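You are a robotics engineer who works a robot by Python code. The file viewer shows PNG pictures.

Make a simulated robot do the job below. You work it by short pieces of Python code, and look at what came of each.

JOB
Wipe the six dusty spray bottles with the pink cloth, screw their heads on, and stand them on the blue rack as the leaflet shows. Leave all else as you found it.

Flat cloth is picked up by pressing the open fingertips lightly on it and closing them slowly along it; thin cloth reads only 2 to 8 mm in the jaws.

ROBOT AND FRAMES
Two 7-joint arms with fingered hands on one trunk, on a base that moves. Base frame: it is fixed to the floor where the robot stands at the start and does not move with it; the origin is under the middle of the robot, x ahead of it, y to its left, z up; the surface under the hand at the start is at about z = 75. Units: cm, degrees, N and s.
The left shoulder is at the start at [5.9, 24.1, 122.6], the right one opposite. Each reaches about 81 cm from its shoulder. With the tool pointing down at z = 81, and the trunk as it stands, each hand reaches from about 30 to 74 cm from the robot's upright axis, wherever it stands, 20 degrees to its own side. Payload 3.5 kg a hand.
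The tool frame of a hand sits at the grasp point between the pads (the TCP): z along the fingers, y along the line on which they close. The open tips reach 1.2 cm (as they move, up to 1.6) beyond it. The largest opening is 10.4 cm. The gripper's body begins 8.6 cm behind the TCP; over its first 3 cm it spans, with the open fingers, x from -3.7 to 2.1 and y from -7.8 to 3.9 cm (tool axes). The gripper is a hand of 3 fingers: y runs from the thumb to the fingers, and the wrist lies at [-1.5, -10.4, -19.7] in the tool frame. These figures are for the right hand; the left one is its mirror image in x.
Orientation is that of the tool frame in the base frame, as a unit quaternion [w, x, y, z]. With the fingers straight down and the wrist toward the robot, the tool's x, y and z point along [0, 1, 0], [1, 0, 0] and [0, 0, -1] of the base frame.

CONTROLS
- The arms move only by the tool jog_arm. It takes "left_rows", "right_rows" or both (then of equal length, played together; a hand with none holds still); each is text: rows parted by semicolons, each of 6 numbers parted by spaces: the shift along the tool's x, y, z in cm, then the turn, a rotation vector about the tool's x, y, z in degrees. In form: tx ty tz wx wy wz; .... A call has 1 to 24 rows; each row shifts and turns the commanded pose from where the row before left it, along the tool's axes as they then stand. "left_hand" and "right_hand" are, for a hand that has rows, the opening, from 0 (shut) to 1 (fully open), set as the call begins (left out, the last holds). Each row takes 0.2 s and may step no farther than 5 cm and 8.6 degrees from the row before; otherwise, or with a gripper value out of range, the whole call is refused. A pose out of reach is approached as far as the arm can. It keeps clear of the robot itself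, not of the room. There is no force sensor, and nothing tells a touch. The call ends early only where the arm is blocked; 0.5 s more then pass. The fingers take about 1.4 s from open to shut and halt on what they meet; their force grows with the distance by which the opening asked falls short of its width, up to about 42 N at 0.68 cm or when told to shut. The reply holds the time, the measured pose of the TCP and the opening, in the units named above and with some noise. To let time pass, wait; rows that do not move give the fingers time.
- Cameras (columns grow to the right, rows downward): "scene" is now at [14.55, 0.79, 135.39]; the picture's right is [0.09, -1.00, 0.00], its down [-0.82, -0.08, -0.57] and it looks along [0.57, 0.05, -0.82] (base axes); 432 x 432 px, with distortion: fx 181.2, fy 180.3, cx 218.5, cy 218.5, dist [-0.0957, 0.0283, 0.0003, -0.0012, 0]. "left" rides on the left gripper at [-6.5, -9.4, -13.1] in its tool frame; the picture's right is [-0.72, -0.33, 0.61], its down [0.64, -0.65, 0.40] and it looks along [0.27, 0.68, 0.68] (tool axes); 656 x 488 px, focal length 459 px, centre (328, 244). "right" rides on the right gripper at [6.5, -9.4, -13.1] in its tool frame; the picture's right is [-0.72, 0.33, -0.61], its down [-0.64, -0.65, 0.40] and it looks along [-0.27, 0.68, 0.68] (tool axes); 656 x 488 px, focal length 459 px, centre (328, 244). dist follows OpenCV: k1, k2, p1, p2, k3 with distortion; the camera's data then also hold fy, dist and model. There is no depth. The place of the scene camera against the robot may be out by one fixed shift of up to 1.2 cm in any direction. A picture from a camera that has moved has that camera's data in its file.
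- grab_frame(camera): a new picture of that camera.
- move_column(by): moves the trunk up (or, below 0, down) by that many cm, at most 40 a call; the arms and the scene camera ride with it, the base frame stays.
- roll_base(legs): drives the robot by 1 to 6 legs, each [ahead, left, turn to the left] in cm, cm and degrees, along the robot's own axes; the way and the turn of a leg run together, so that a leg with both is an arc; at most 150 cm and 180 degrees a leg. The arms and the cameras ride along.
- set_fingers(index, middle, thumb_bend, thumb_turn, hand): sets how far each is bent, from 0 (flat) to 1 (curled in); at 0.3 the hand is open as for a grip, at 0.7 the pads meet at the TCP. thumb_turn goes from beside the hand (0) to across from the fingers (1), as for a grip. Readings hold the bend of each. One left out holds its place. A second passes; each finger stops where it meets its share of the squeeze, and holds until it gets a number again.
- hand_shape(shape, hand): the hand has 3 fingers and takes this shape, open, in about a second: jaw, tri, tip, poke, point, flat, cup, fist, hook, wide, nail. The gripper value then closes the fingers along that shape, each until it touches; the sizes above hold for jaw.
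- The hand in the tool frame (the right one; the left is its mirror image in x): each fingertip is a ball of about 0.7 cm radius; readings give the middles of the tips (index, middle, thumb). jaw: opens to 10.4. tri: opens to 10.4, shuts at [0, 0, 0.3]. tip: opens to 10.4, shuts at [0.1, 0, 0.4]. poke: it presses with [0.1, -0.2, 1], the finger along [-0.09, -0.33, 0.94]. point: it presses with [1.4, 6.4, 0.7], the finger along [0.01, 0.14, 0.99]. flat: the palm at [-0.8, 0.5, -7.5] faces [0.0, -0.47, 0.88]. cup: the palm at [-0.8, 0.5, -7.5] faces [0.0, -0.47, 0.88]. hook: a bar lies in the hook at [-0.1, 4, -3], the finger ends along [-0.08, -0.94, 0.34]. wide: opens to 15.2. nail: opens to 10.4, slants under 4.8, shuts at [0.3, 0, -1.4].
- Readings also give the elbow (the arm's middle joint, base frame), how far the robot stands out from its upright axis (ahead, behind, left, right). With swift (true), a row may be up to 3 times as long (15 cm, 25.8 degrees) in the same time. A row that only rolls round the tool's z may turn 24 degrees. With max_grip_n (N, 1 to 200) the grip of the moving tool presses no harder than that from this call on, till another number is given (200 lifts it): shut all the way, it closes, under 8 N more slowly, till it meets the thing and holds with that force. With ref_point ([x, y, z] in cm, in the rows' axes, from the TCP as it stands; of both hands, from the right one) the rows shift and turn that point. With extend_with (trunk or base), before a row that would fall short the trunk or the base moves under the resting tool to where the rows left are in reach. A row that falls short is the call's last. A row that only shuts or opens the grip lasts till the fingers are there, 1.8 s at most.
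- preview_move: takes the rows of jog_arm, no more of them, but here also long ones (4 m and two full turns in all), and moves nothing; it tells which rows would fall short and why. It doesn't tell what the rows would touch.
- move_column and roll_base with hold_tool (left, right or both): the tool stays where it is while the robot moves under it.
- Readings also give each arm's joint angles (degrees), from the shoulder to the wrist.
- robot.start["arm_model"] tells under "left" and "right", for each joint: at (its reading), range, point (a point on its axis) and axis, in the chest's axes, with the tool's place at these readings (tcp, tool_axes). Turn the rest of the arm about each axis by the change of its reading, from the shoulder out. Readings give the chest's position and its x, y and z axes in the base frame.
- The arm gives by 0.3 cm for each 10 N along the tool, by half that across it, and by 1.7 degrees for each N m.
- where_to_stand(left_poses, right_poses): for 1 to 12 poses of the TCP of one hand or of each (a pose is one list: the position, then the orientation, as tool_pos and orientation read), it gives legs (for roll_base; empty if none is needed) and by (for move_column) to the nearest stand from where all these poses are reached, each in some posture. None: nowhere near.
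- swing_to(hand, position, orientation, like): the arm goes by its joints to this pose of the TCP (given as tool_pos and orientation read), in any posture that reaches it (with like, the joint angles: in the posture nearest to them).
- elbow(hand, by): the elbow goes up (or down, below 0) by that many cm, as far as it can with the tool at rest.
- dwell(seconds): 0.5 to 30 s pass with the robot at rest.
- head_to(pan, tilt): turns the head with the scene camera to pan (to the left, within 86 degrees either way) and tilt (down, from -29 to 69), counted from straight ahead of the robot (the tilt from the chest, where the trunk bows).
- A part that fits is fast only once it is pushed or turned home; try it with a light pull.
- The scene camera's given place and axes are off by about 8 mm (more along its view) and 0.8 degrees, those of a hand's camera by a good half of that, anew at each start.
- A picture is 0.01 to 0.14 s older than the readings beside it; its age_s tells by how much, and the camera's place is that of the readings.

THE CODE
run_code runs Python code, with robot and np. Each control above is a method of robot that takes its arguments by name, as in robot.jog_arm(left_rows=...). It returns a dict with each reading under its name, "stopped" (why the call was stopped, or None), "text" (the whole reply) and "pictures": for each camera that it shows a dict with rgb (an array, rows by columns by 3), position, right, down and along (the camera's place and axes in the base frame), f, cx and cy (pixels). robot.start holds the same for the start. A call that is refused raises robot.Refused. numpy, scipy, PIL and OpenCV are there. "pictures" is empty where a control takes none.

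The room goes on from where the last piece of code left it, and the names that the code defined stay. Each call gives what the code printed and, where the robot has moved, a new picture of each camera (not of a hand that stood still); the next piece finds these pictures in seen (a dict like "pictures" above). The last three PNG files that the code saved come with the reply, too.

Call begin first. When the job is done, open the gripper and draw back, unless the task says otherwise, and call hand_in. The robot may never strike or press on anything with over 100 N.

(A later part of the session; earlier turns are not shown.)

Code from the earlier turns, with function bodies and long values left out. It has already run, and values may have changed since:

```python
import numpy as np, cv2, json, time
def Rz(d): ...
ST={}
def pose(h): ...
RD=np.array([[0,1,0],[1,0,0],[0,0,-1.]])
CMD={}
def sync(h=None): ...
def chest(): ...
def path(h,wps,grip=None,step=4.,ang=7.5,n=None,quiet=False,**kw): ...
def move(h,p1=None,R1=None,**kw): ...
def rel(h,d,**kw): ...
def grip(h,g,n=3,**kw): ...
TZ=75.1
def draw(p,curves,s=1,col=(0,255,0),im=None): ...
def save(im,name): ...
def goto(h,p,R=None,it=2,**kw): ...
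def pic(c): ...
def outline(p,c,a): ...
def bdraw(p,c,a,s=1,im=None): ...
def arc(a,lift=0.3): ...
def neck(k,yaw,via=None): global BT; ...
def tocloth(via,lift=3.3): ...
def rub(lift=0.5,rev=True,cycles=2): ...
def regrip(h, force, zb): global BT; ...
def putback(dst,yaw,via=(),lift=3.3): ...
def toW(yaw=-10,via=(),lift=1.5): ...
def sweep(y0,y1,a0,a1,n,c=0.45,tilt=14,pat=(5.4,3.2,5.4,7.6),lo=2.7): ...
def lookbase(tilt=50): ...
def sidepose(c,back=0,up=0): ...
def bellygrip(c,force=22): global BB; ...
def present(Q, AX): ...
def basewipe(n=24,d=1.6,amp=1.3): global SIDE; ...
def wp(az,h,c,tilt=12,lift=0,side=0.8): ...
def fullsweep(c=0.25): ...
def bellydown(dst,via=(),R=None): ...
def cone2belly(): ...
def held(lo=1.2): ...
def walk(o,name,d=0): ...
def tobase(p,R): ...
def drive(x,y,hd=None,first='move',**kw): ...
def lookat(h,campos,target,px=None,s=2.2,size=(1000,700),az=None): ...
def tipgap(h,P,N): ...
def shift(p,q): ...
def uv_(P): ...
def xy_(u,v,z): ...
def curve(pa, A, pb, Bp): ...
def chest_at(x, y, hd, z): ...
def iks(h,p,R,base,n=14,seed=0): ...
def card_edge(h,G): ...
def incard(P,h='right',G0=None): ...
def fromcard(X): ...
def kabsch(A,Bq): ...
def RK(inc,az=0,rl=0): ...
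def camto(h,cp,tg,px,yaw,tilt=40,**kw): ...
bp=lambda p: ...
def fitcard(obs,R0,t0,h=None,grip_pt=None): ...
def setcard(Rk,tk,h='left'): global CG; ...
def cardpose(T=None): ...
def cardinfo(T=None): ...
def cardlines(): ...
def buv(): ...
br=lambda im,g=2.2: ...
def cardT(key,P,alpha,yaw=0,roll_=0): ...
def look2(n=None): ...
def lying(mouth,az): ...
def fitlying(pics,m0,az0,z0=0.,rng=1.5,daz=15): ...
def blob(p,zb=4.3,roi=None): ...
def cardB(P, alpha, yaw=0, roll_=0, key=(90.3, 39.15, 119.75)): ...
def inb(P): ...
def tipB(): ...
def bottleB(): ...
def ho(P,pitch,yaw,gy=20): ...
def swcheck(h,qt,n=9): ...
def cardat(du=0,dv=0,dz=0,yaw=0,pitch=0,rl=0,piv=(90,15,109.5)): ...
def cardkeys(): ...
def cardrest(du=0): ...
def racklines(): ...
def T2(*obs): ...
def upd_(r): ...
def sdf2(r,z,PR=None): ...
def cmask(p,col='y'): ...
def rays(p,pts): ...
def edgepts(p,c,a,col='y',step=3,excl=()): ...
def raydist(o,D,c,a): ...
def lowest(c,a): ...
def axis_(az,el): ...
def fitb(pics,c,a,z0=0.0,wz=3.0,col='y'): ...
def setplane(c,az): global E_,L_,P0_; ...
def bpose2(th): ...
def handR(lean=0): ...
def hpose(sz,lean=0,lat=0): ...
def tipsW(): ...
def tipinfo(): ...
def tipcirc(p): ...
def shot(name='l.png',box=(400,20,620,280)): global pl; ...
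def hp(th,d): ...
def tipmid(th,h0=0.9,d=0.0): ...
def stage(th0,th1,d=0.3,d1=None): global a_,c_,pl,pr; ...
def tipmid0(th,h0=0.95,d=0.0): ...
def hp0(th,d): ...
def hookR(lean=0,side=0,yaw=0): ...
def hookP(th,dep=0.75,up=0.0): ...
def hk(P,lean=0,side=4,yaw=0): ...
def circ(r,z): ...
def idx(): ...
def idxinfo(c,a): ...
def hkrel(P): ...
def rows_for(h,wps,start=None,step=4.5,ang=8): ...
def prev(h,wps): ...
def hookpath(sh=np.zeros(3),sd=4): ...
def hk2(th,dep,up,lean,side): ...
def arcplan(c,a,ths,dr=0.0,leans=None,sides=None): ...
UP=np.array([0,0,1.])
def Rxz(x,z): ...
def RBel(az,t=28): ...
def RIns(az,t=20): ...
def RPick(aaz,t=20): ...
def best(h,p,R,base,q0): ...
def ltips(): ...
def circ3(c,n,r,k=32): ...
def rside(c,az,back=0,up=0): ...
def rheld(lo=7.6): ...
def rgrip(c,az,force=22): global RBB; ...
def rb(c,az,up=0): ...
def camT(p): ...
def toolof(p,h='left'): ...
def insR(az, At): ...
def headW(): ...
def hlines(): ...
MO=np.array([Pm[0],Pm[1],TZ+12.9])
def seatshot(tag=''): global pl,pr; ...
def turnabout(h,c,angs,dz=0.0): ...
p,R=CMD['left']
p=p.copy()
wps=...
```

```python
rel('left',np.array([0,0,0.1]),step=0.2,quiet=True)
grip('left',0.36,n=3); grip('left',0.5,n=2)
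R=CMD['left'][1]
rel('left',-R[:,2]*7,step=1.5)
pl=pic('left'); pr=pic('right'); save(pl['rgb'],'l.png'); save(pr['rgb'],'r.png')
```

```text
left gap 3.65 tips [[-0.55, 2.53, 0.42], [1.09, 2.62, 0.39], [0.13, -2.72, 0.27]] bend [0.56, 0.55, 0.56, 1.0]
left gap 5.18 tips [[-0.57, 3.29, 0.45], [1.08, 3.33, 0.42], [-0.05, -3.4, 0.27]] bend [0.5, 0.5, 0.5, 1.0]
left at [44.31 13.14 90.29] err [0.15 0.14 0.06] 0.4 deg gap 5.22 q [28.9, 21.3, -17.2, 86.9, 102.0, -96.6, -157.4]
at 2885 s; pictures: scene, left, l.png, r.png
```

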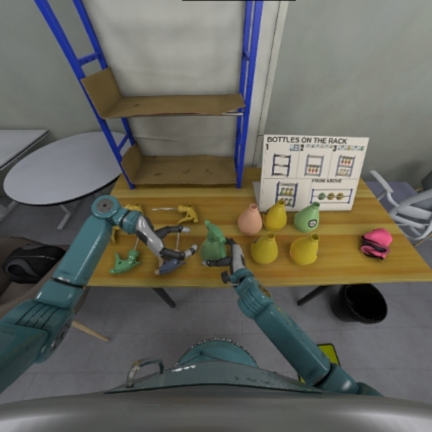

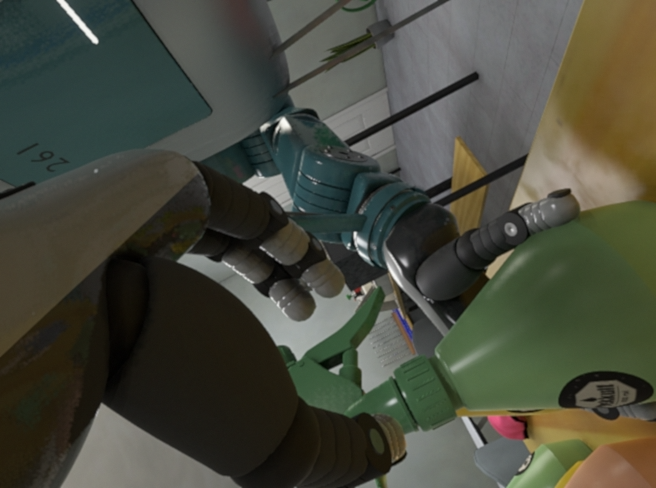

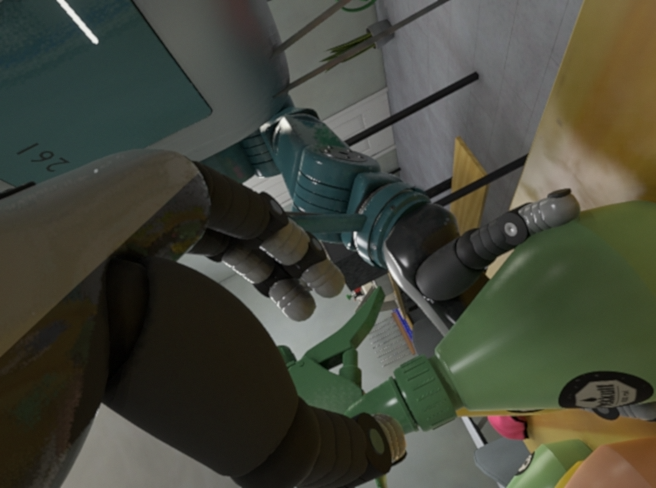

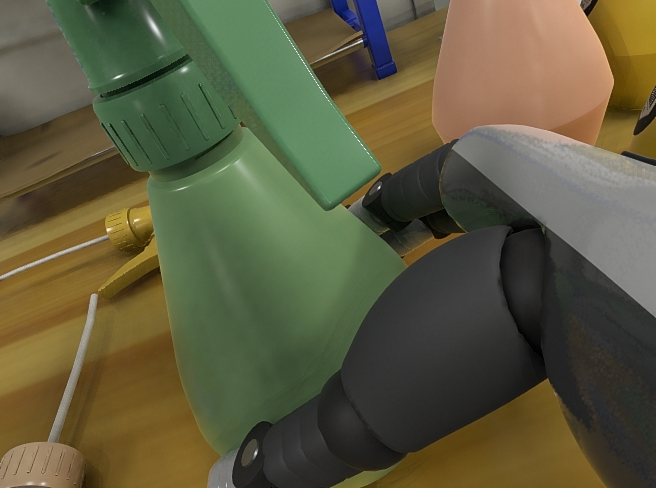

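```python
def nozaz(P): return np.degrees(np.arctan2(P[1]-MO[1],P[0]-MO[0]))
Ptr,e=T2((pr,356,190),(pl,377,292)); print(Ptr,e,nozaz(Ptr),np.hypot(*(Ptr-MO)[:2]))
yaw=nozaz(Ptr)+90; print(yaw)
Rt=Rz(yaw)@RD; ptop=np.array([MO[0],MO[1],TZ+25])
sync('left'); p,R=pose('left')
wps=[(p+[-1,3,10],R),(ptop+[-2,4,2],Rt),(ptop,Rt)]
print(prev('left',wps))
q=np.array([50,40,-50,100,40,-90,-30.])
for y in (yaw+100,yaw,yaw-60,yaw-120,yaw-170):
    print(round(y),[(s[0],s[1].tolist()) for s in iks('left',np.array([MO[0],MO[1],TZ+13.1]),Rz(y)@RD,chest(),n=8)[:2]])
```

```text
[41.4   3.03 87.51] [[-2.2, -9.4], [1.1, -1.7]] -145.08765523627025 7.176688642668197
-55.08765523627025
every row is in reach
left fingertips at the last pose, as now bent (base frame): [[48.5, 3.9, 99.6], [49.9, 4.9, 99.6], [45.2, 9.8, 99.7]]
45 [(21.8, [101.0, -1.0, -118.0, 98.0, -115.0, 91.0, -38.0]), (3.8, [26.0, -19.0, -39.0, 98.0, -42.0, -111.0, 60.0])]
-55 [(35.1, [42.0, 17.0, -45.0, 106.0, 45.0, -80.0, -7.0]), (26.9, [102.0, 26.0, -120.0, 106.0, -117.0, 28.0, -144.0])]
-115 [(41.4, [87.0, 18.0, -98.0, 75.0, -60.0, 64.0, 103.0]), (15.6, [55.0, 7.0, -43.0, 75.0, 73.0, -99.0, -73.0])]
-175 [(13.9, [88.0, -7.0, -104.0, 42.0, -60.0, 101.0, 46.0])]
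-225 [(0.7, [89.0, -14.0, -105.0, 46.0, 98.0, -111.0, -171.0])]
at 2886 s; pictures: scene
```

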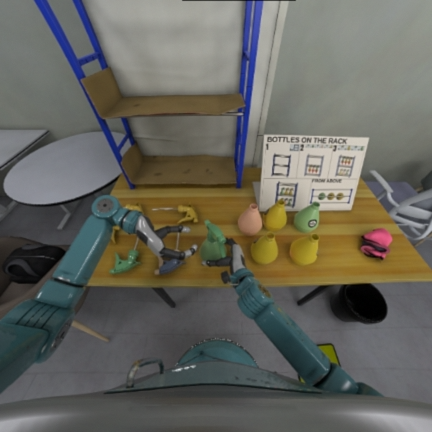

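```python
path('left',wps,step=3,ang=6)
pl=pic('left'); save(draw(pl,[circ3(np.r_[MO[:2],TZ+11.85],UP,1.57),circ3(np.r_[MO[:2],TZ+13.5],UP,1.57)]),'a.png')
def toppose(yaw,h,c=None):
    c=MO if c is None else c; R=Rz(yaw)@RD; return np.array([c[0],c[1],TZ+h])-R@[0.2,0,0],R
goto('left',*toppose(yaw,18),it=1,step=2); goto('left',*toppose(yaw,13.15),it=1,step=1.2)
pl=pic('left'); save(draw(pl,[circ3(np.r_[MO[:2],TZ+11.85],UP,1.57),circ3(np.r_[MO[:2],TZ+13.5],UP,1.57)]),'b.png')
```

```text
left at [ 47.19   6.95 100.07] err [-0.1  -0.19 -0.03] 0.4 deg gap 5.22 q [55.1, 13.5, -38.9, 111.6, 53.1, -96.2, 0.9]
left goto [47.04  6.93 93.18] err [-0.08 -0.09  0.08] 0.4 q [47.3, 15.9, -42.6, 109.9, 47.7, -87.5, -3.5]
left goto [47.09  6.95 88.31] err [-0.03 -0.07  0.06] 0.3 q [42.1, 17.2, -44.4, 106.7, 44.6, -80.1, -6.9]
at 2898 s; pictures: scene, left, a.png, b.png
```

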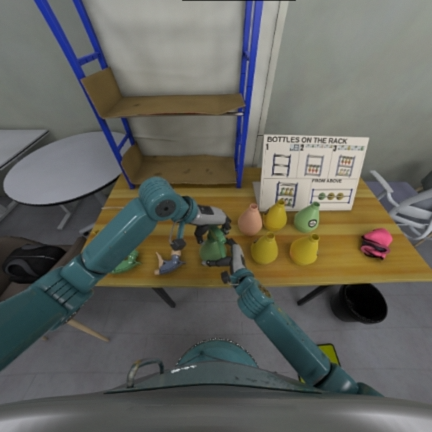

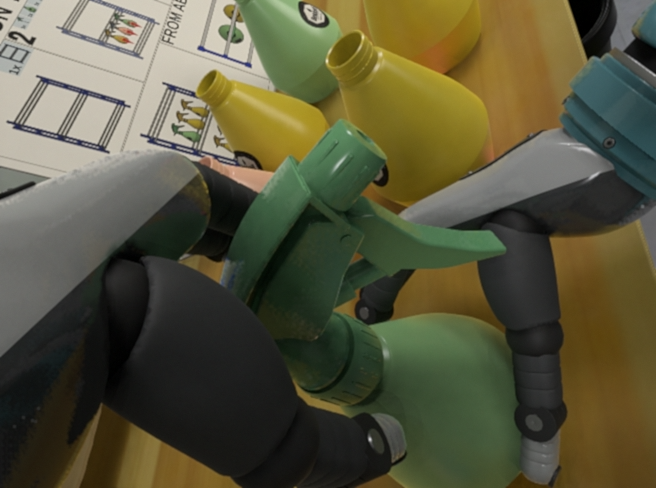

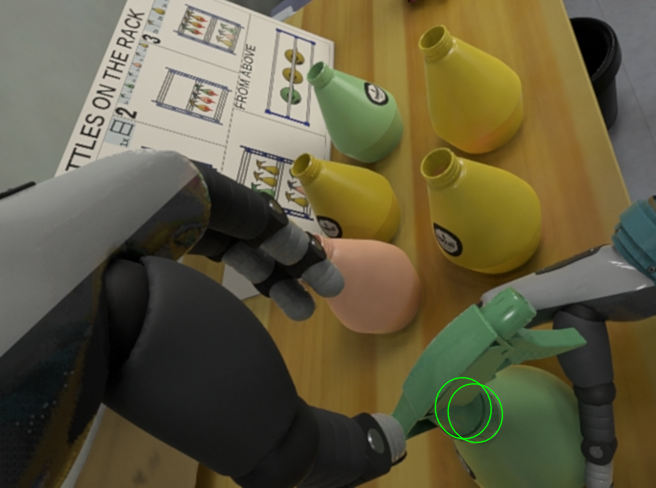

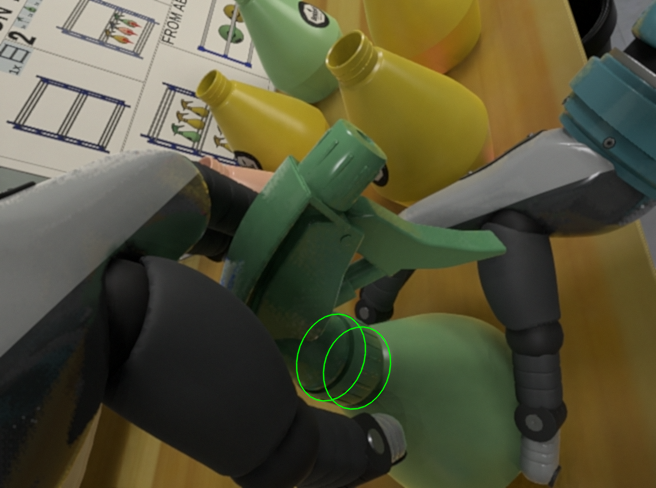

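```python
G0=pic('right')
grip('left',0.0,n=5,max_grip_n=25)
L=[]; Rr=[]
def snap():
    global pl,pr
    pl=pic('left'); pr=pic('right'); L.append(pl['rgb'][80:488,200:600]); Rr.append(pr['rgb'][0:408,30:430])
snap(); print(ST['left_fingertips'],ST['right_fingertips'])
for k in range(2):
    path('left',turnabout('left',MO,np.linspace(0,-50,8)[1:],dz=-0.05),ang=8); snap(); print(ST['left_fingertips'],ST['right_fingertips'])
save(np.vstack([np.hstack(L),np.hstack(Rr)]),'a.png')
```

```text
left gap 2.33 tips [[-0.67, 1.8, 0.45], [1.08, 1.87, 0.37], [-0.06, -2.07, 0.23]] bend [0.62, 0.61, 0.6, 1.0]
[[-0.67, 1.8, 0.45], [1.08, 1.87, 0.37], [-0.06, -2.07, 0.23]] [[0.56, 4.55, 0.54], [-1.09, 4.51, 0.51], [-0.02, -5.2, 0.45]]
left at [46.98  7.19 88.05] err [-0.12  0.   -0.15] 0.3 deg gap 2.29 q [55.5, 13.2, -48.5, 82.5, 76.9, -89.6, -60.9]
[[-0.67, 1.8, 0.45], [1.08, 1.87, 0.37], [-0.06, -2.07, 0.23]] [[0.56, 4.55, 0.54], [-1.09, 4.51, 0.51], [-0.02, -5.2, 0.45]]
left at [47.11  7.25 88.23] err [-0.09 -0.07  0.08] 0.4 deg gap 2.18 q [75.1, 1.3, -71.9, 52.0, 96.4, -103.9, -110.7]
[[-0.65, 1.71, 0.42], [1.16, 1.89, 0.41], [0.01, -2.04, 0.32]] [[0.56, 4.55, 0.54], [-1.09, 4.51, 0.51], [0.1, -5.24, 0.37]]
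at 2904 s; pictures: scene, left, a.png
```

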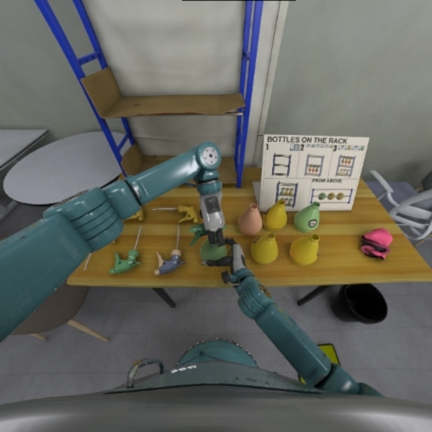

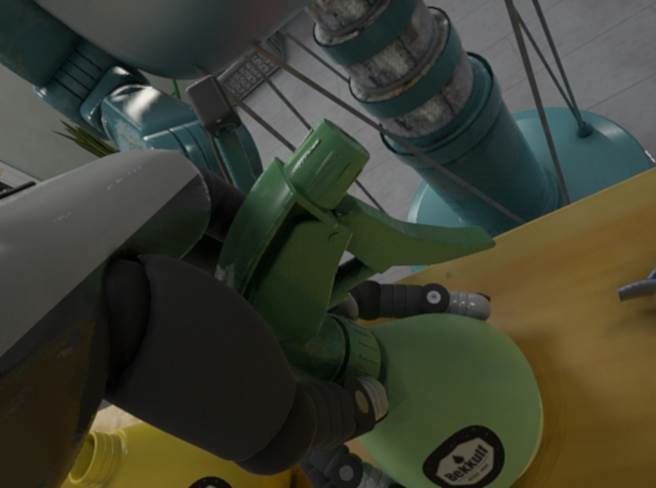

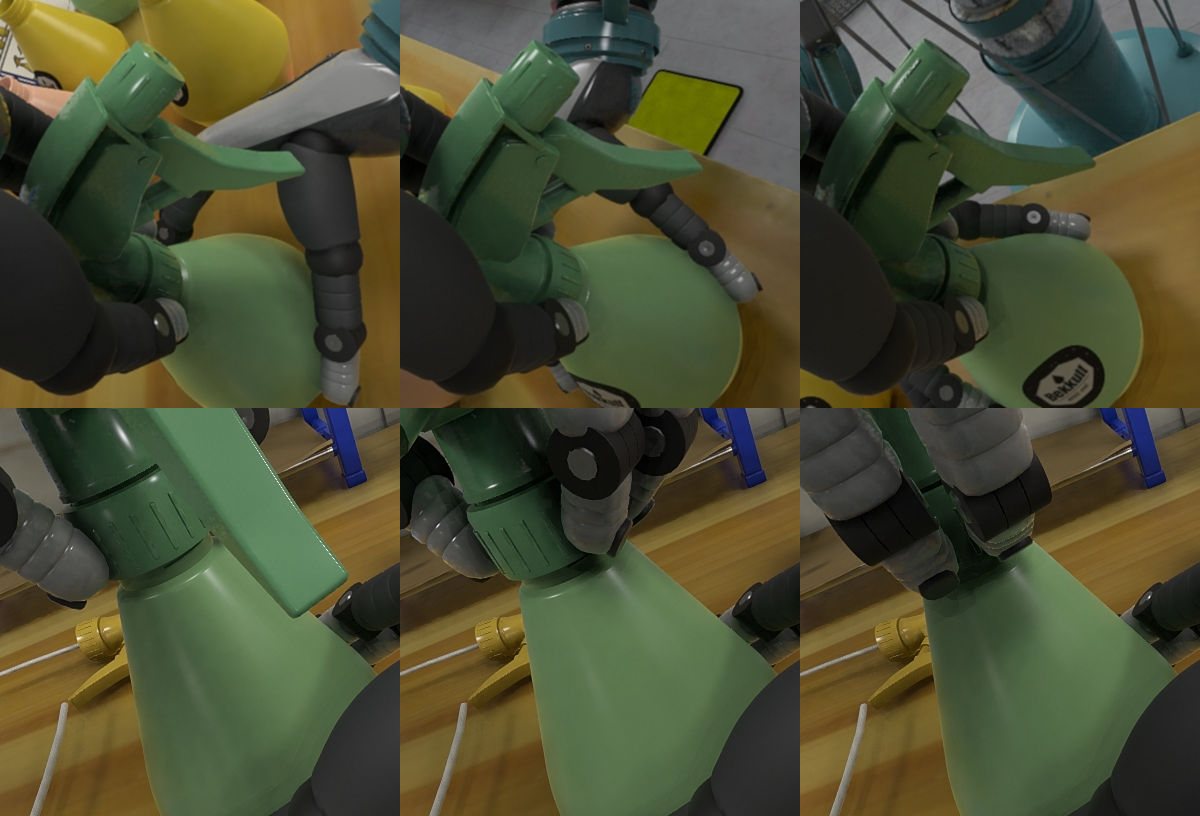

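```python
yaw=yaw-100
def topopen(yaw):
    grip('left',0.5,n=3); sync('left')
    move('left',*toppose(yaw,22.5),step=2.5,quiet=True)
def topswing(y0,y1,h=22.5):
    path('left',[toppose(y,h) for y in np.linspace(y0,y1,int(abs(y1-y0)/8)+2)[1:]],ang=8.5,quiet=True)
def topgrip(yaw,h,force=25):
    sync('left'); move('left',*toppose(yaw,h+3),step=2.2,quiet=True); goto('left',*toppose(yaw,h),it=1,step=1.2)
    grip('left',0.0,n=5,max_grip_n=force)
topopen(yaw); G1=pic('right')
topswing(yaw,yaw+180); yaw+=180
print(ST['left_joint angles'])
def gapview(Ps,name='a.png'): save(np.hstack([np.array(draw(q,[],s=4))[240:880,400:1100] for q in Ps]),name)
gapview([G0,G1])
print(prev('left',[toppose(yaw,13.05)]+[toppose(yaw-d,13.0) for d in range(20,181,20)]))
```

```text
left gap 5.18 tips [[-0.56, 3.35, 0.41], [1.14, 3.24, 0.39], [0.05, -3.4, 0.29]] bend [0.5, 0.5, 0.5, 1.0]
[90.3, 11.7, -88.9, 111.3, 49.0, -107.6, 111.1]
every row is in reach
left fingertips at the last pose, as now bent (base frame): [[43.9, 6.4, 87.6], [44.6, 4.9, 87.6], [50.3, 8.7, 87.7]]
at 2913 s; pictures: scene, left, a.png
```

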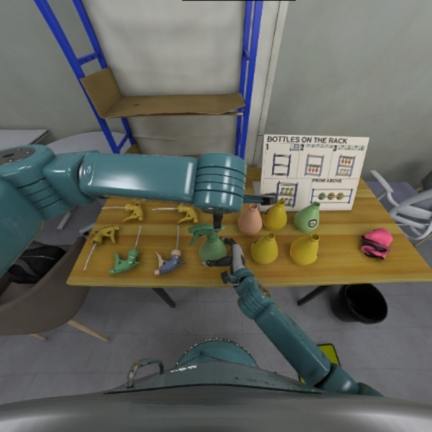

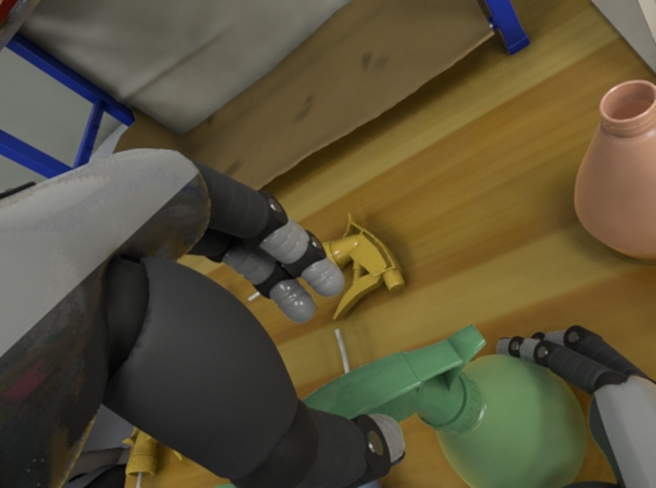

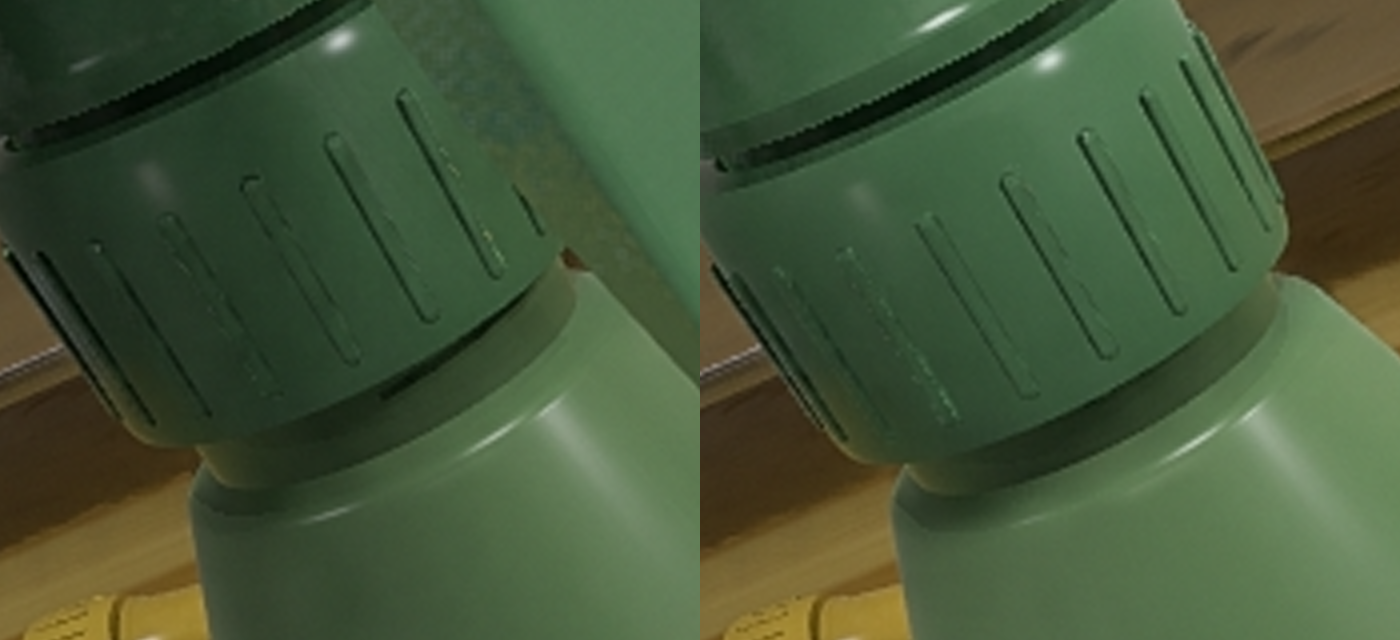

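```python
topgrip(yaw,13.05)
L=[]; Rr=[]; snap()
for k in range(3):
    path('left',turnabout('left',MO,np.linspace(0,-60,9)[1:],dz=-0.05),ang=8); snap(); print(ST['left_fingertips'],ST['right_fingertips'])
yaw-=180
save(np.vstack([np.hstack(L),np.hstack(Rr)]),'a.png')
```

```text
left goto [47.46  7.05 88.14] err [ 0.09  0.09 -0.01] 0.3 q [84.4, 10.8, -100.5, 105.8, 40.8, -97.7, 115.5]
left gap 2.44 tips [[-0.75, 1.72, 0.36], [1.08, 1.79, 0.4], [-0.07, -2.21, 0.29]] bend [0.62, 0.62, 0.59, 1.0]
left at [47.24  6.98 88.08] err [ 0.07  0.01 -0.02] 0.3 deg gap 2.44 q [93.8, 26.9, -110.4, 112.0, 43.4, -48.7, 63.7]
[[-0.75, 1.72, 0.36], [1.08, 1.79, 0.4], [0.03, -2.12, 0.36]] [[0.56, 4.55, 0.54], [-1.09, 4.51, 0.51], [0.01, -5.15, 0.46]]
left at [47.07  7.1  88.05] err [-0.02 -0.05  0.  ] 0.5 deg gap 2.18 q [91.4, 24.6, -105.3, 88.0, 116.2, -45.2, -54.5]
[[-0.75, 1.72, 0.36], [1.24, 1.85, 0.42], [-0.02, -2.06, 0.3]] [[0.61, 4.53, 0.63], [-1.09, 4.51, 0.51], [0.01, -5.15, 0.46]]
left at [47.23  7.32 88.04] err [0.03 0.   0.04] 0.4 deg gap 2.19 q [87.3, 2.3, -99.6, 51.9, 122.4, -91.0, -115.5]
[[-0.65, 1.82, 0.34], [1.24, 1.85, 0.42], [-0.11, -2.09, 0.27]] [[0.61, 4.53, 0.63], [-1.09, 4.51, 0.51], [0.01, -5.15, 0.46]]
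at 2926 s; pictures: scene, left, a.png
```

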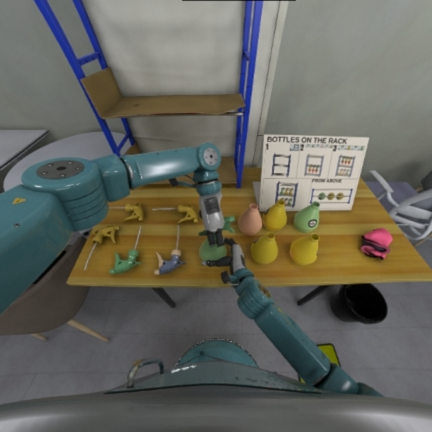

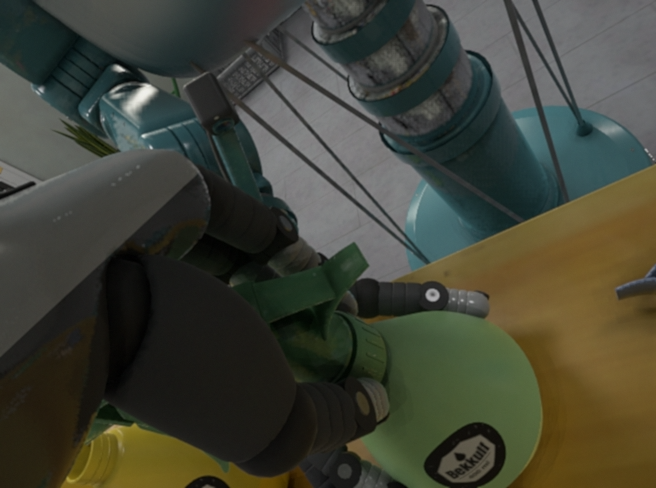

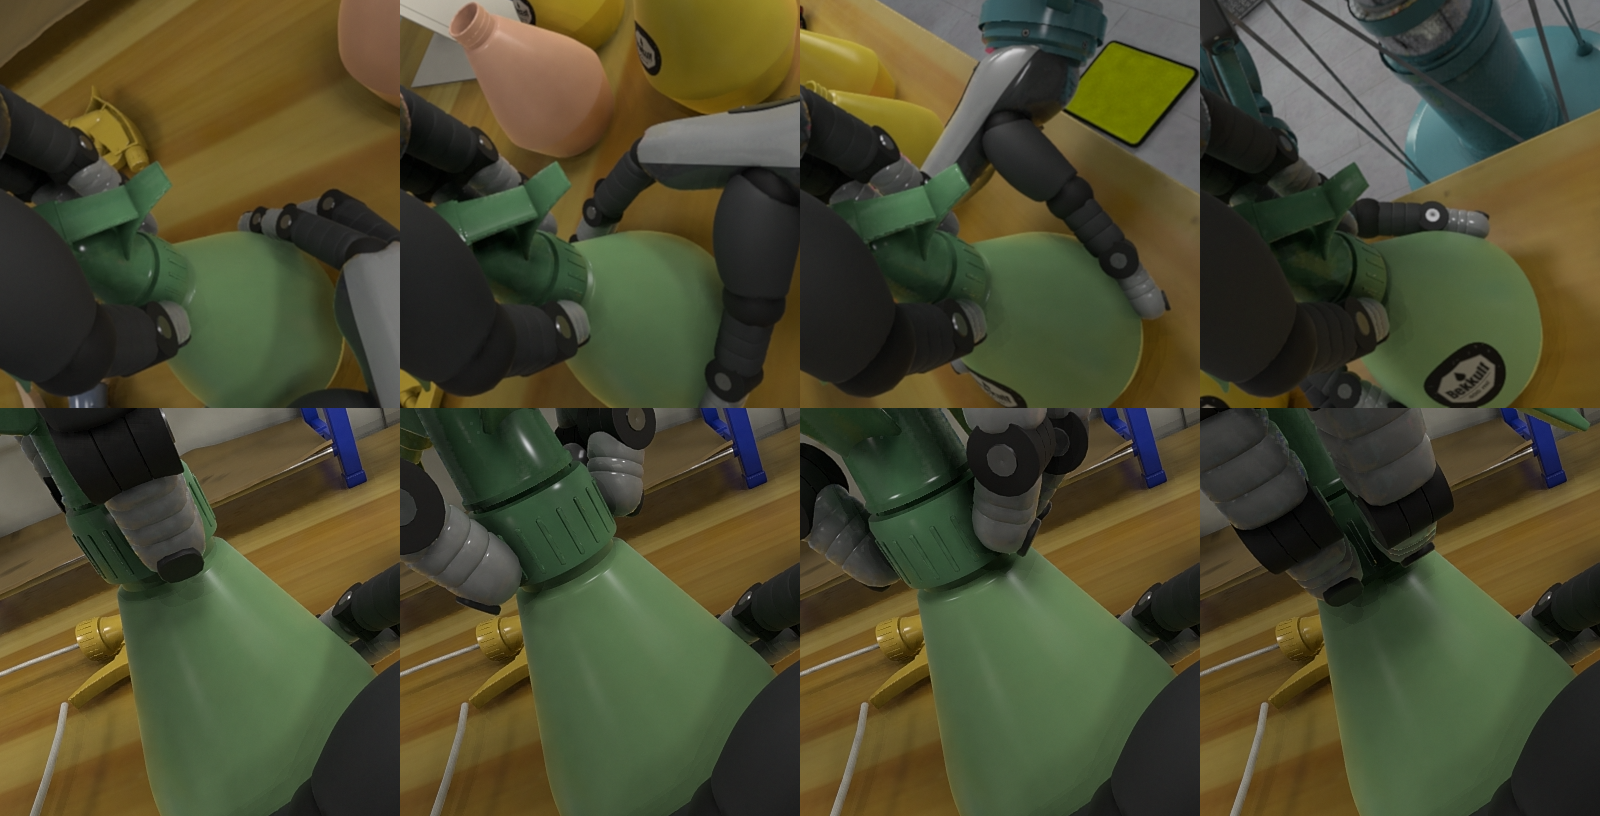

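```python
topopen(yaw); G2=pic('right'); topswing(yaw,yaw+180); yaw+=180
gapview([G1,G2],'b.png')
topgrip(yaw,12.95)
L=[]; Rr=[]; snap()
for k in range(3):
    path('left',turnabout('left',MO,np.linspace(0,-30,6)[1:],dz=-0.025),ang=8); snap(); print(ST['left_fingertips'],ST['right_fingertips'])
yaw-=90
save(np.vstack([np.hstack(L),np.hstack(Rr)]),'a.png')
```

```text
left gap 5.18 tips [[-0.73, 3.31, 0.37], [1.08, 3.25, 0.37], [0.04, -3.36, 0.32]] bend [0.5, 0.5, 0.5, 1.0]
left goto [47.32  6.99 88.11] err [-0.05  0.03  0.06] 0.6 q [100.5, 5.1, -117.1, 105.8, 53.4, -84.3, 127.4]
left gap 2.51 tips [[-0.63, 1.85, 0.44], [1.23, 1.81, 0.32], [-0.1, -2.08, 0.34]] bend [0.61, 0.61, 0.59, 1.0]
left at [47.34  6.9  88.03] err [ 0.07 -0.04  0.  ] 0.7 deg gap 2.26 q [100.9, 15.2, -118.9, 113.2, 40.5, -67.0, 104.2]
[[-0.53, 1.77, 0.3], [1.23, 1.81, 0.32], [0.01, -2.02, 0.27]] [[0.61, 4.53, 0.63], [-1.09, 4.51, 0.51], [0.07, -5.2, 0.35]]
left at [47.17  7.01 87.9 ] err [-0.    0.04 -0.1 ] 0.7 deg gap 2.29 q [106.5, 20.3, -125.8, 111.9, 40.5, -39.2, 78.8]
[[-0.58, 1.8, 0.31], [1.1, 1.96, 0.45], [-0.04, -2.22, 0.33]] [[0.61, 4.53, 0.63], [-1.09, 4.51, 0.51], [0.07, -5.2, 0.35]]
left at [47.06  6.99 87.94] err [-0.05 -0.06 -0.04] 0.6 deg gap 2.29 q [119.9, 9.0, -146.7, 102.7, 57.7, 0.8, 51.3]
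[[-0.58, 1.8, 0.31], [1.16, 1.79, 0.43], [-0.04, -2.22, 0.33]] [[0.61, 4.53, 0.63], [-1.09, 4.51, 0.51], [0.07, -5.2, 0.35]]
at 2946 s; pictures: scene, left, b.png, a.png
```

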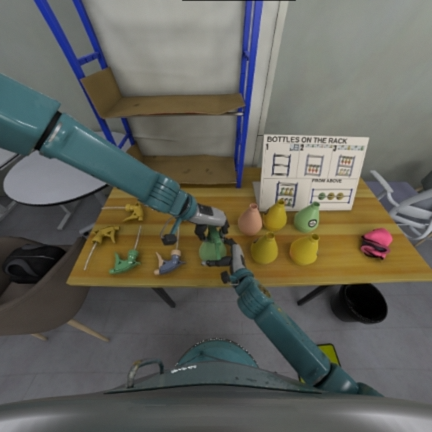

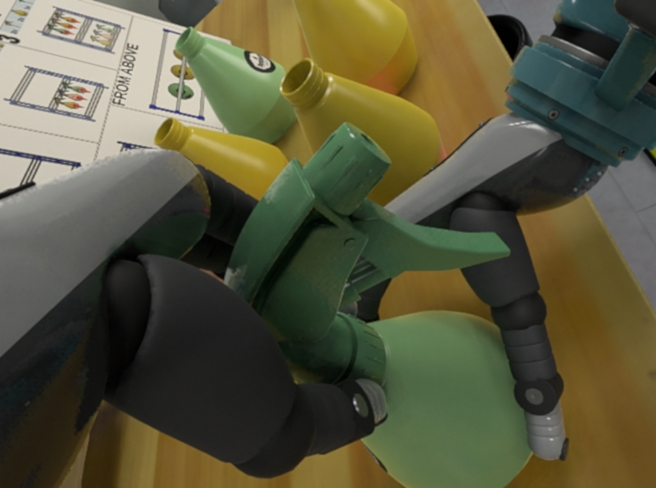

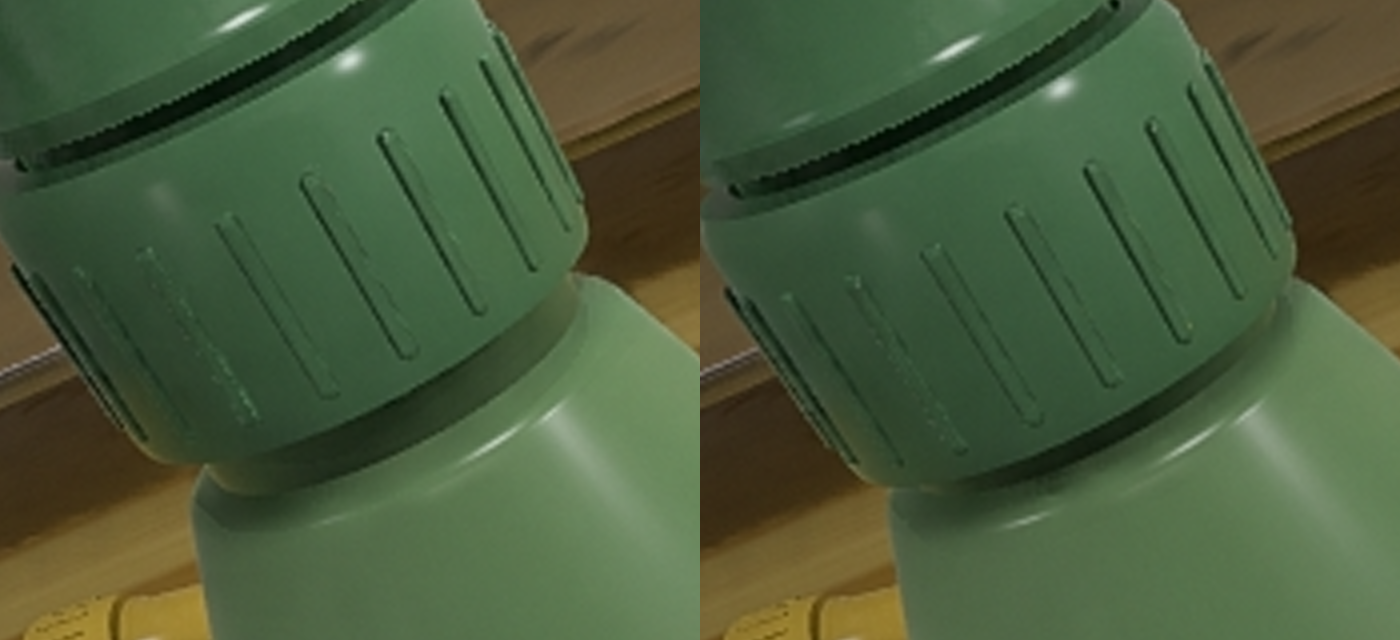

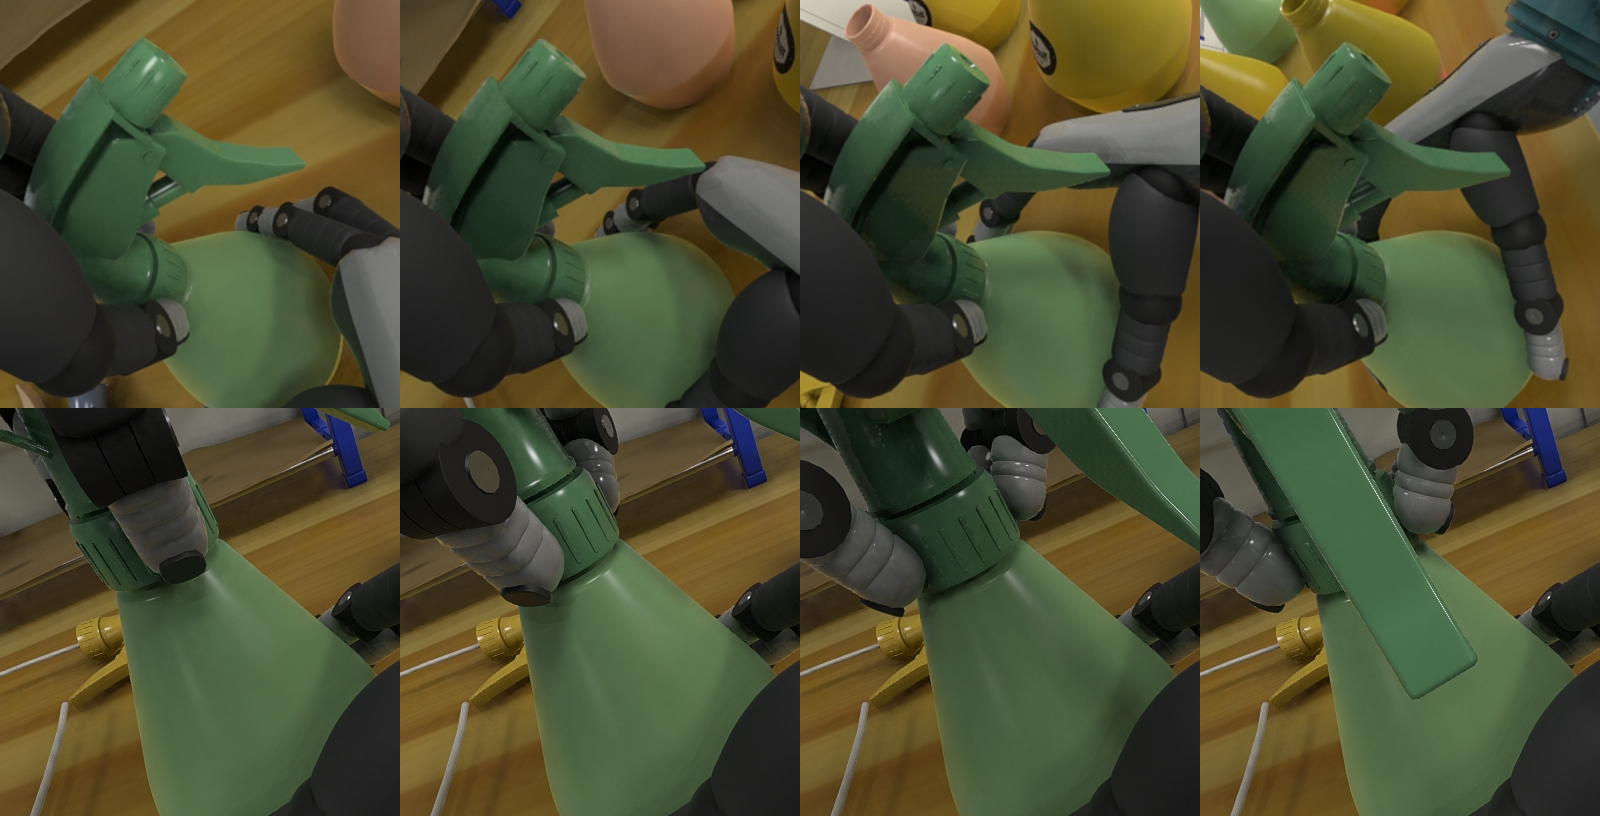

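```python
L=[]; Rr=[]
print(prev('left',turnabout('left',MO,np.linspace(0,-90,10)[1:])))
for k in range(3):
    path('left',turnabout('left',MO,np.linspace(0,-25,6)[1:],dz=-0.02),ang=8); snap(); print(ST['left_fingertips'],ST['right_fingertips']); yaw-=25
save(np.vstack([np.hstack(L),np.hstack(Rr)]),'a.png')
```

```text
every row is in reach
left fingertips at the last pose, as now bent (base frame): [[45.3, 7.1, 87.5], [46.0, 5.6, 87.4], [49.1, 8.2, 87.5]]
left at [47.12  7.07 87.86] err [ 0.03 -0.07 -0.1 ] 0.3 deg gap 2.25 q [102.0, 21.3, -121.1, 90.1, -49.8, 32.9, 123.4]
[[-0.61, 1.65, 0.22], [1.16, 1.79, 0.43], [-0.04, -2.22, 0.33]] [[0.61, 4.53, 0.63], [-1.13, 4.36, 0.53], [0.12, -5.2, 0.4]]
left at [47.19  7.23 87.95] err [0.08 0.01 0.01] 0.2 deg gap 2.41 q [95.2, 16.4, -112.0, 75.5, -45.6, 56.6, 96.6]
[[-0.71, 1.7, 0.26], [1.16, 1.79, 0.43], [-0.04, -2.22, 0.33]] [[0.61, 4.53, 0.63], [-1.13, 4.36, 0.53], [0.12, -5.2, 0.4]]
left at [47.19  7.37 87.85] err [ 0.03  0.08 -0.07] 0.2 deg gap 2.25 q [92.6, 7.1, -109.6, 60.4, -46.0, 77.0, 74.5]
[[-0.78, 1.58, 0.22], [1.16, 1.79, 0.43], [-0.04, -2.22, 0.33]] [[0.61, 4.53, 0.63], [-1.13, 4.36, 0.53], [0.12, -5.2, 0.4]]
at 2953 s; pictures: scene, left, a.png
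```

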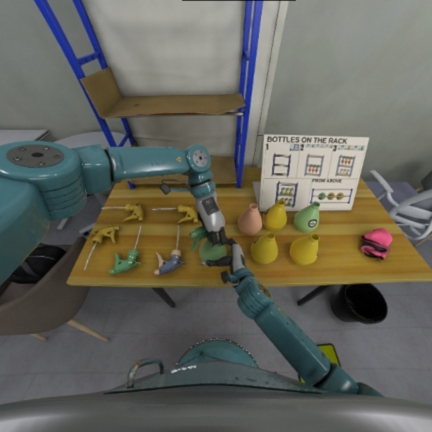

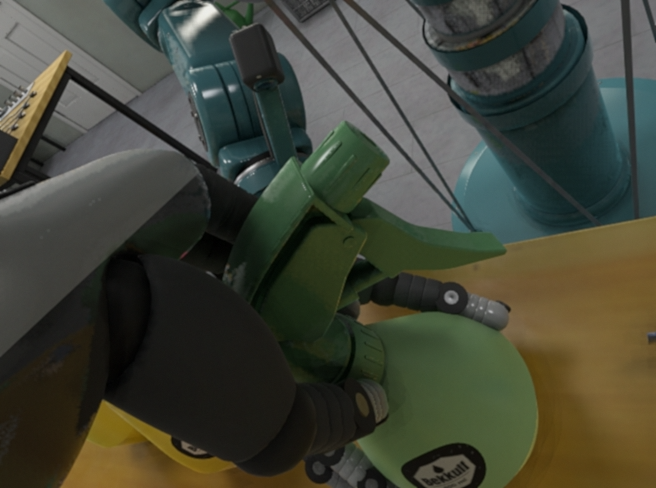

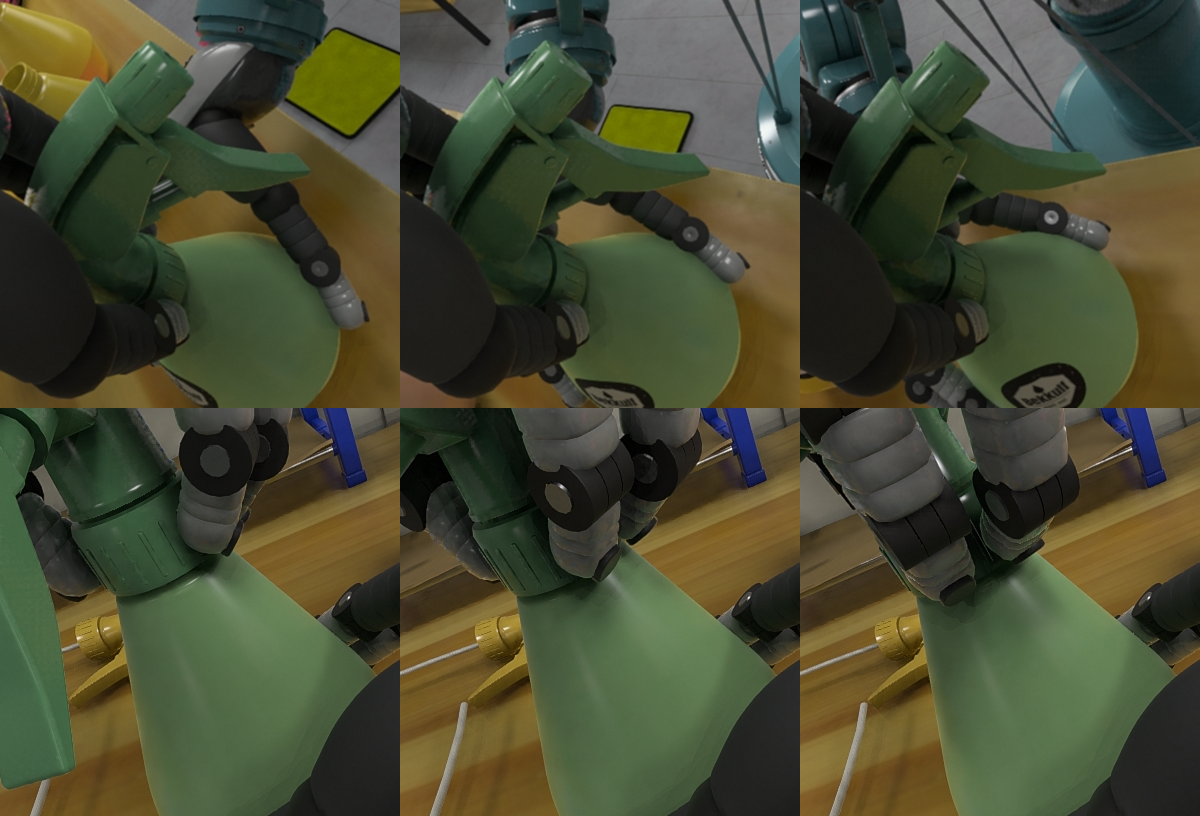

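```python
L=[]; Rr=[]
print(prev('left',turnabout('left',MO,np.linspace(0,-40,5)[1:])))
for k in range(2):
    path('left',turnabout('left',MO,np.linspace(0,-17,4)[1:],dz=-0.01),ang=8); snap(); print(ST['left_fingertips'],ST['right_fingertips']); yaw-=17
save(np.vstack([np.hstack(L),np.hstack(Rr)]),'a.png')
topopen(yaw); G3=pic('right'); gapview([G2,G3],'b.png'); print(yaw)
```

```text
every row is in reach
left fingertips at the last pose, as now bent (base frame): [[45.7, 8.2, 87.5], [45.5, 6.3, 87.4], [49.4, 7.4, 87.5]]
left at [47.23  7.44 87.95] err [0.02 0.12 0.04] 0.5 deg gap 2.25 q [91.4, -0.4, -109.7, 49.7, -48.4, 89.3, 58.9]
[[-0.78, 1.58, 0.22], [1.16, 1.79, 0.43], [-0.13, -2.09, 0.34]] [[0.54, 4.55, 0.53], [-1.13, 4.36, 0.53], [0.14, -5.18, 0.24]]
left at [47.28  7.47 87.93] err [0.01 0.14 0.03] 0.4 deg gap 2.25 q [88.2, -6.4, -104.6, 41.4, -59.2, 100.4, 45.4]
[[-0.78, 1.58, 0.22], [1.16, 1.79, 0.43], [-0.13, -2.09, 0.34]] [[0.54, 4.55, 0.53], [-1.13, 4.36, 0.53], [0.14, -5.18, 0.24]]
left gap 5.12 tips [[-0.67, 3.28, 0.36], [1.02, 3.27, 0.38], [0.08, -3.43, 0.28]] bend [0.5, 0.5, 0.5, 1.0]
-174.08765523627025
at 2959 s; pictures: scene, left, a.png, b.png
```

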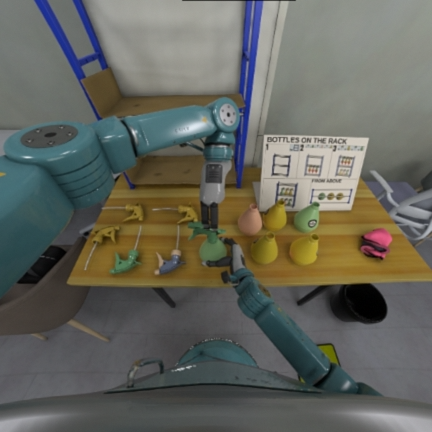

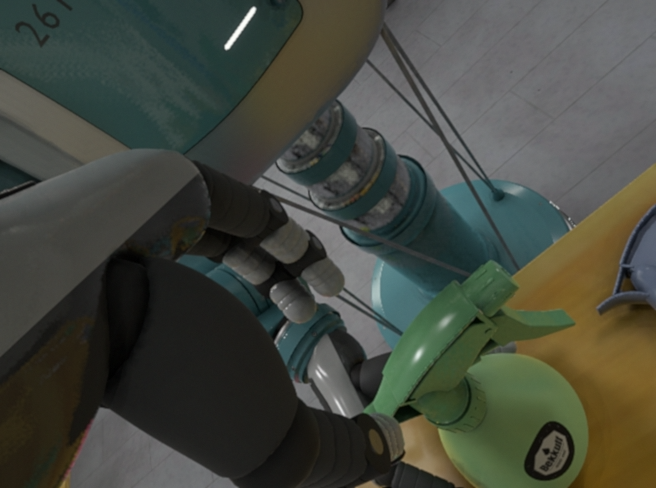

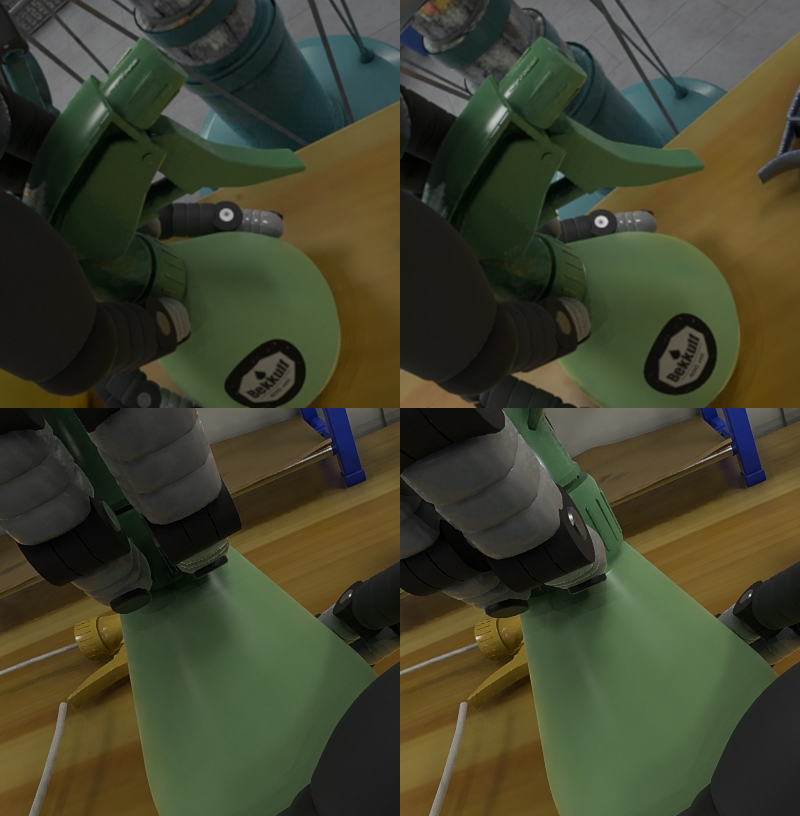

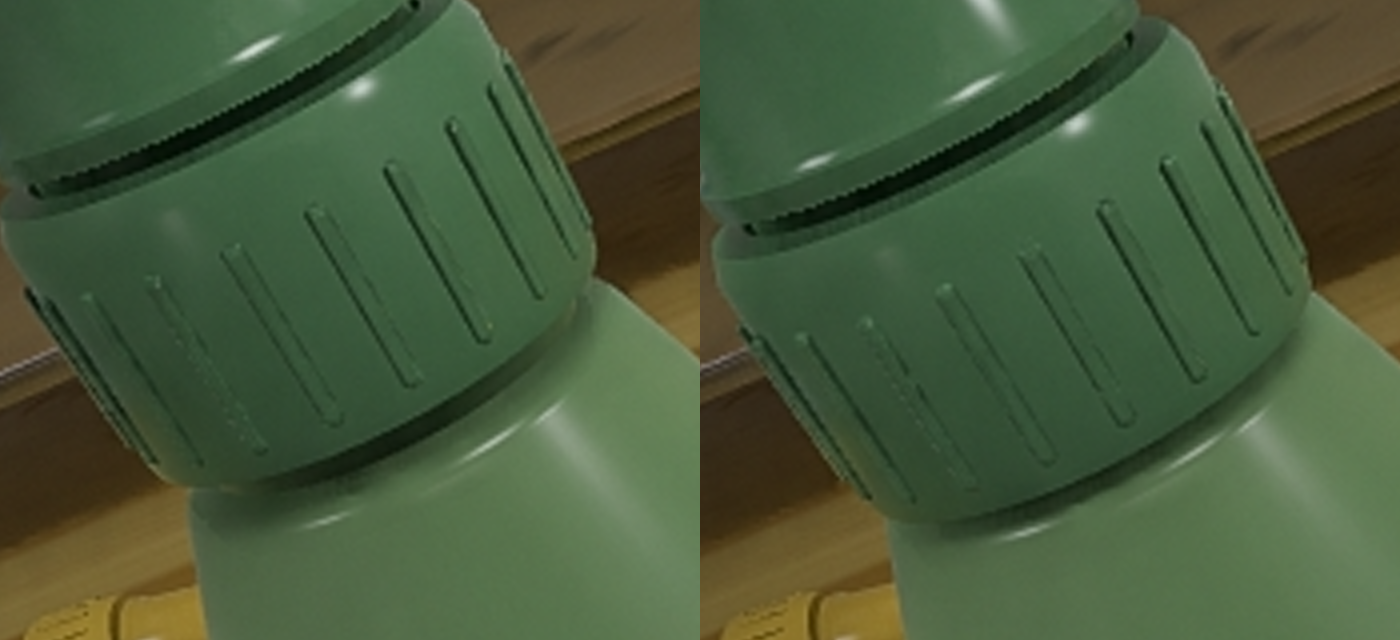

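```python
topswing(yaw,yaw+180); yaw+=180; print(ST['left_joint angles'],ST['left_elbow'])
upd_(robot.elbow(hand='left',by=-20)); print(ST['left_joint angles'],ST['left_elbow'])
topgrip(yaw,12.85)
L=[]; Rr=[]; snap()
for k in range(3):
    path('left',turnabout('left',MO,np.linspace(0,-25,6)[1:],dz=-0.015),ang=8); snap(); print(ST['left_fingertips'],ST['right_fingertips']); yaw-=25
save(np.vstack([np.hstack(L),np.hstack(Rr)]),'a.png')
```

```text
Traceback (most recent call last):
  File "code341", line 1, in <module>
    topswing(yaw,yaw+180); yaw+=180; print(ST['left_joint angles'],ST['left_elbow'])
    ~~~~~~~~^^^^^^^^^^^^^
  File "code336", line 6, in topswing
    path('left',[toppose(y,h) for y in np.linspace(y0,y1,int(abs(y1-y0)/8)+2)[1:]],ang=8.5,quiet=True)
    ~~~~^^^^^^^^^^^^^^^^^^^^^^^^^^^^^^^^^^^^^^^^^^^^^^^^^^^^^^^^^^^^^^^^^^^^^^^^^^^^^^^^^^^^^^^^^^^^^^
Short: chunk 0: left hand would fall short: row 16, 17, 18, 19, 20, 21, 22, 23 (row 16: joint 3, 7 at its end (1 is at the shoulder); short by 0.1 cm and 7.0 degrees; another posture of the arm reaches the last pose; with extend_with the robot looks for a place from which the rows are in reach)
left fingertips at the last pose, as now bent (base frame): [[50.7, 6.4, 97.2], [50.5, 8.2, 97.2], [44.0, 6.4, 97.3]]
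at 2959 s; pictures: scene
```

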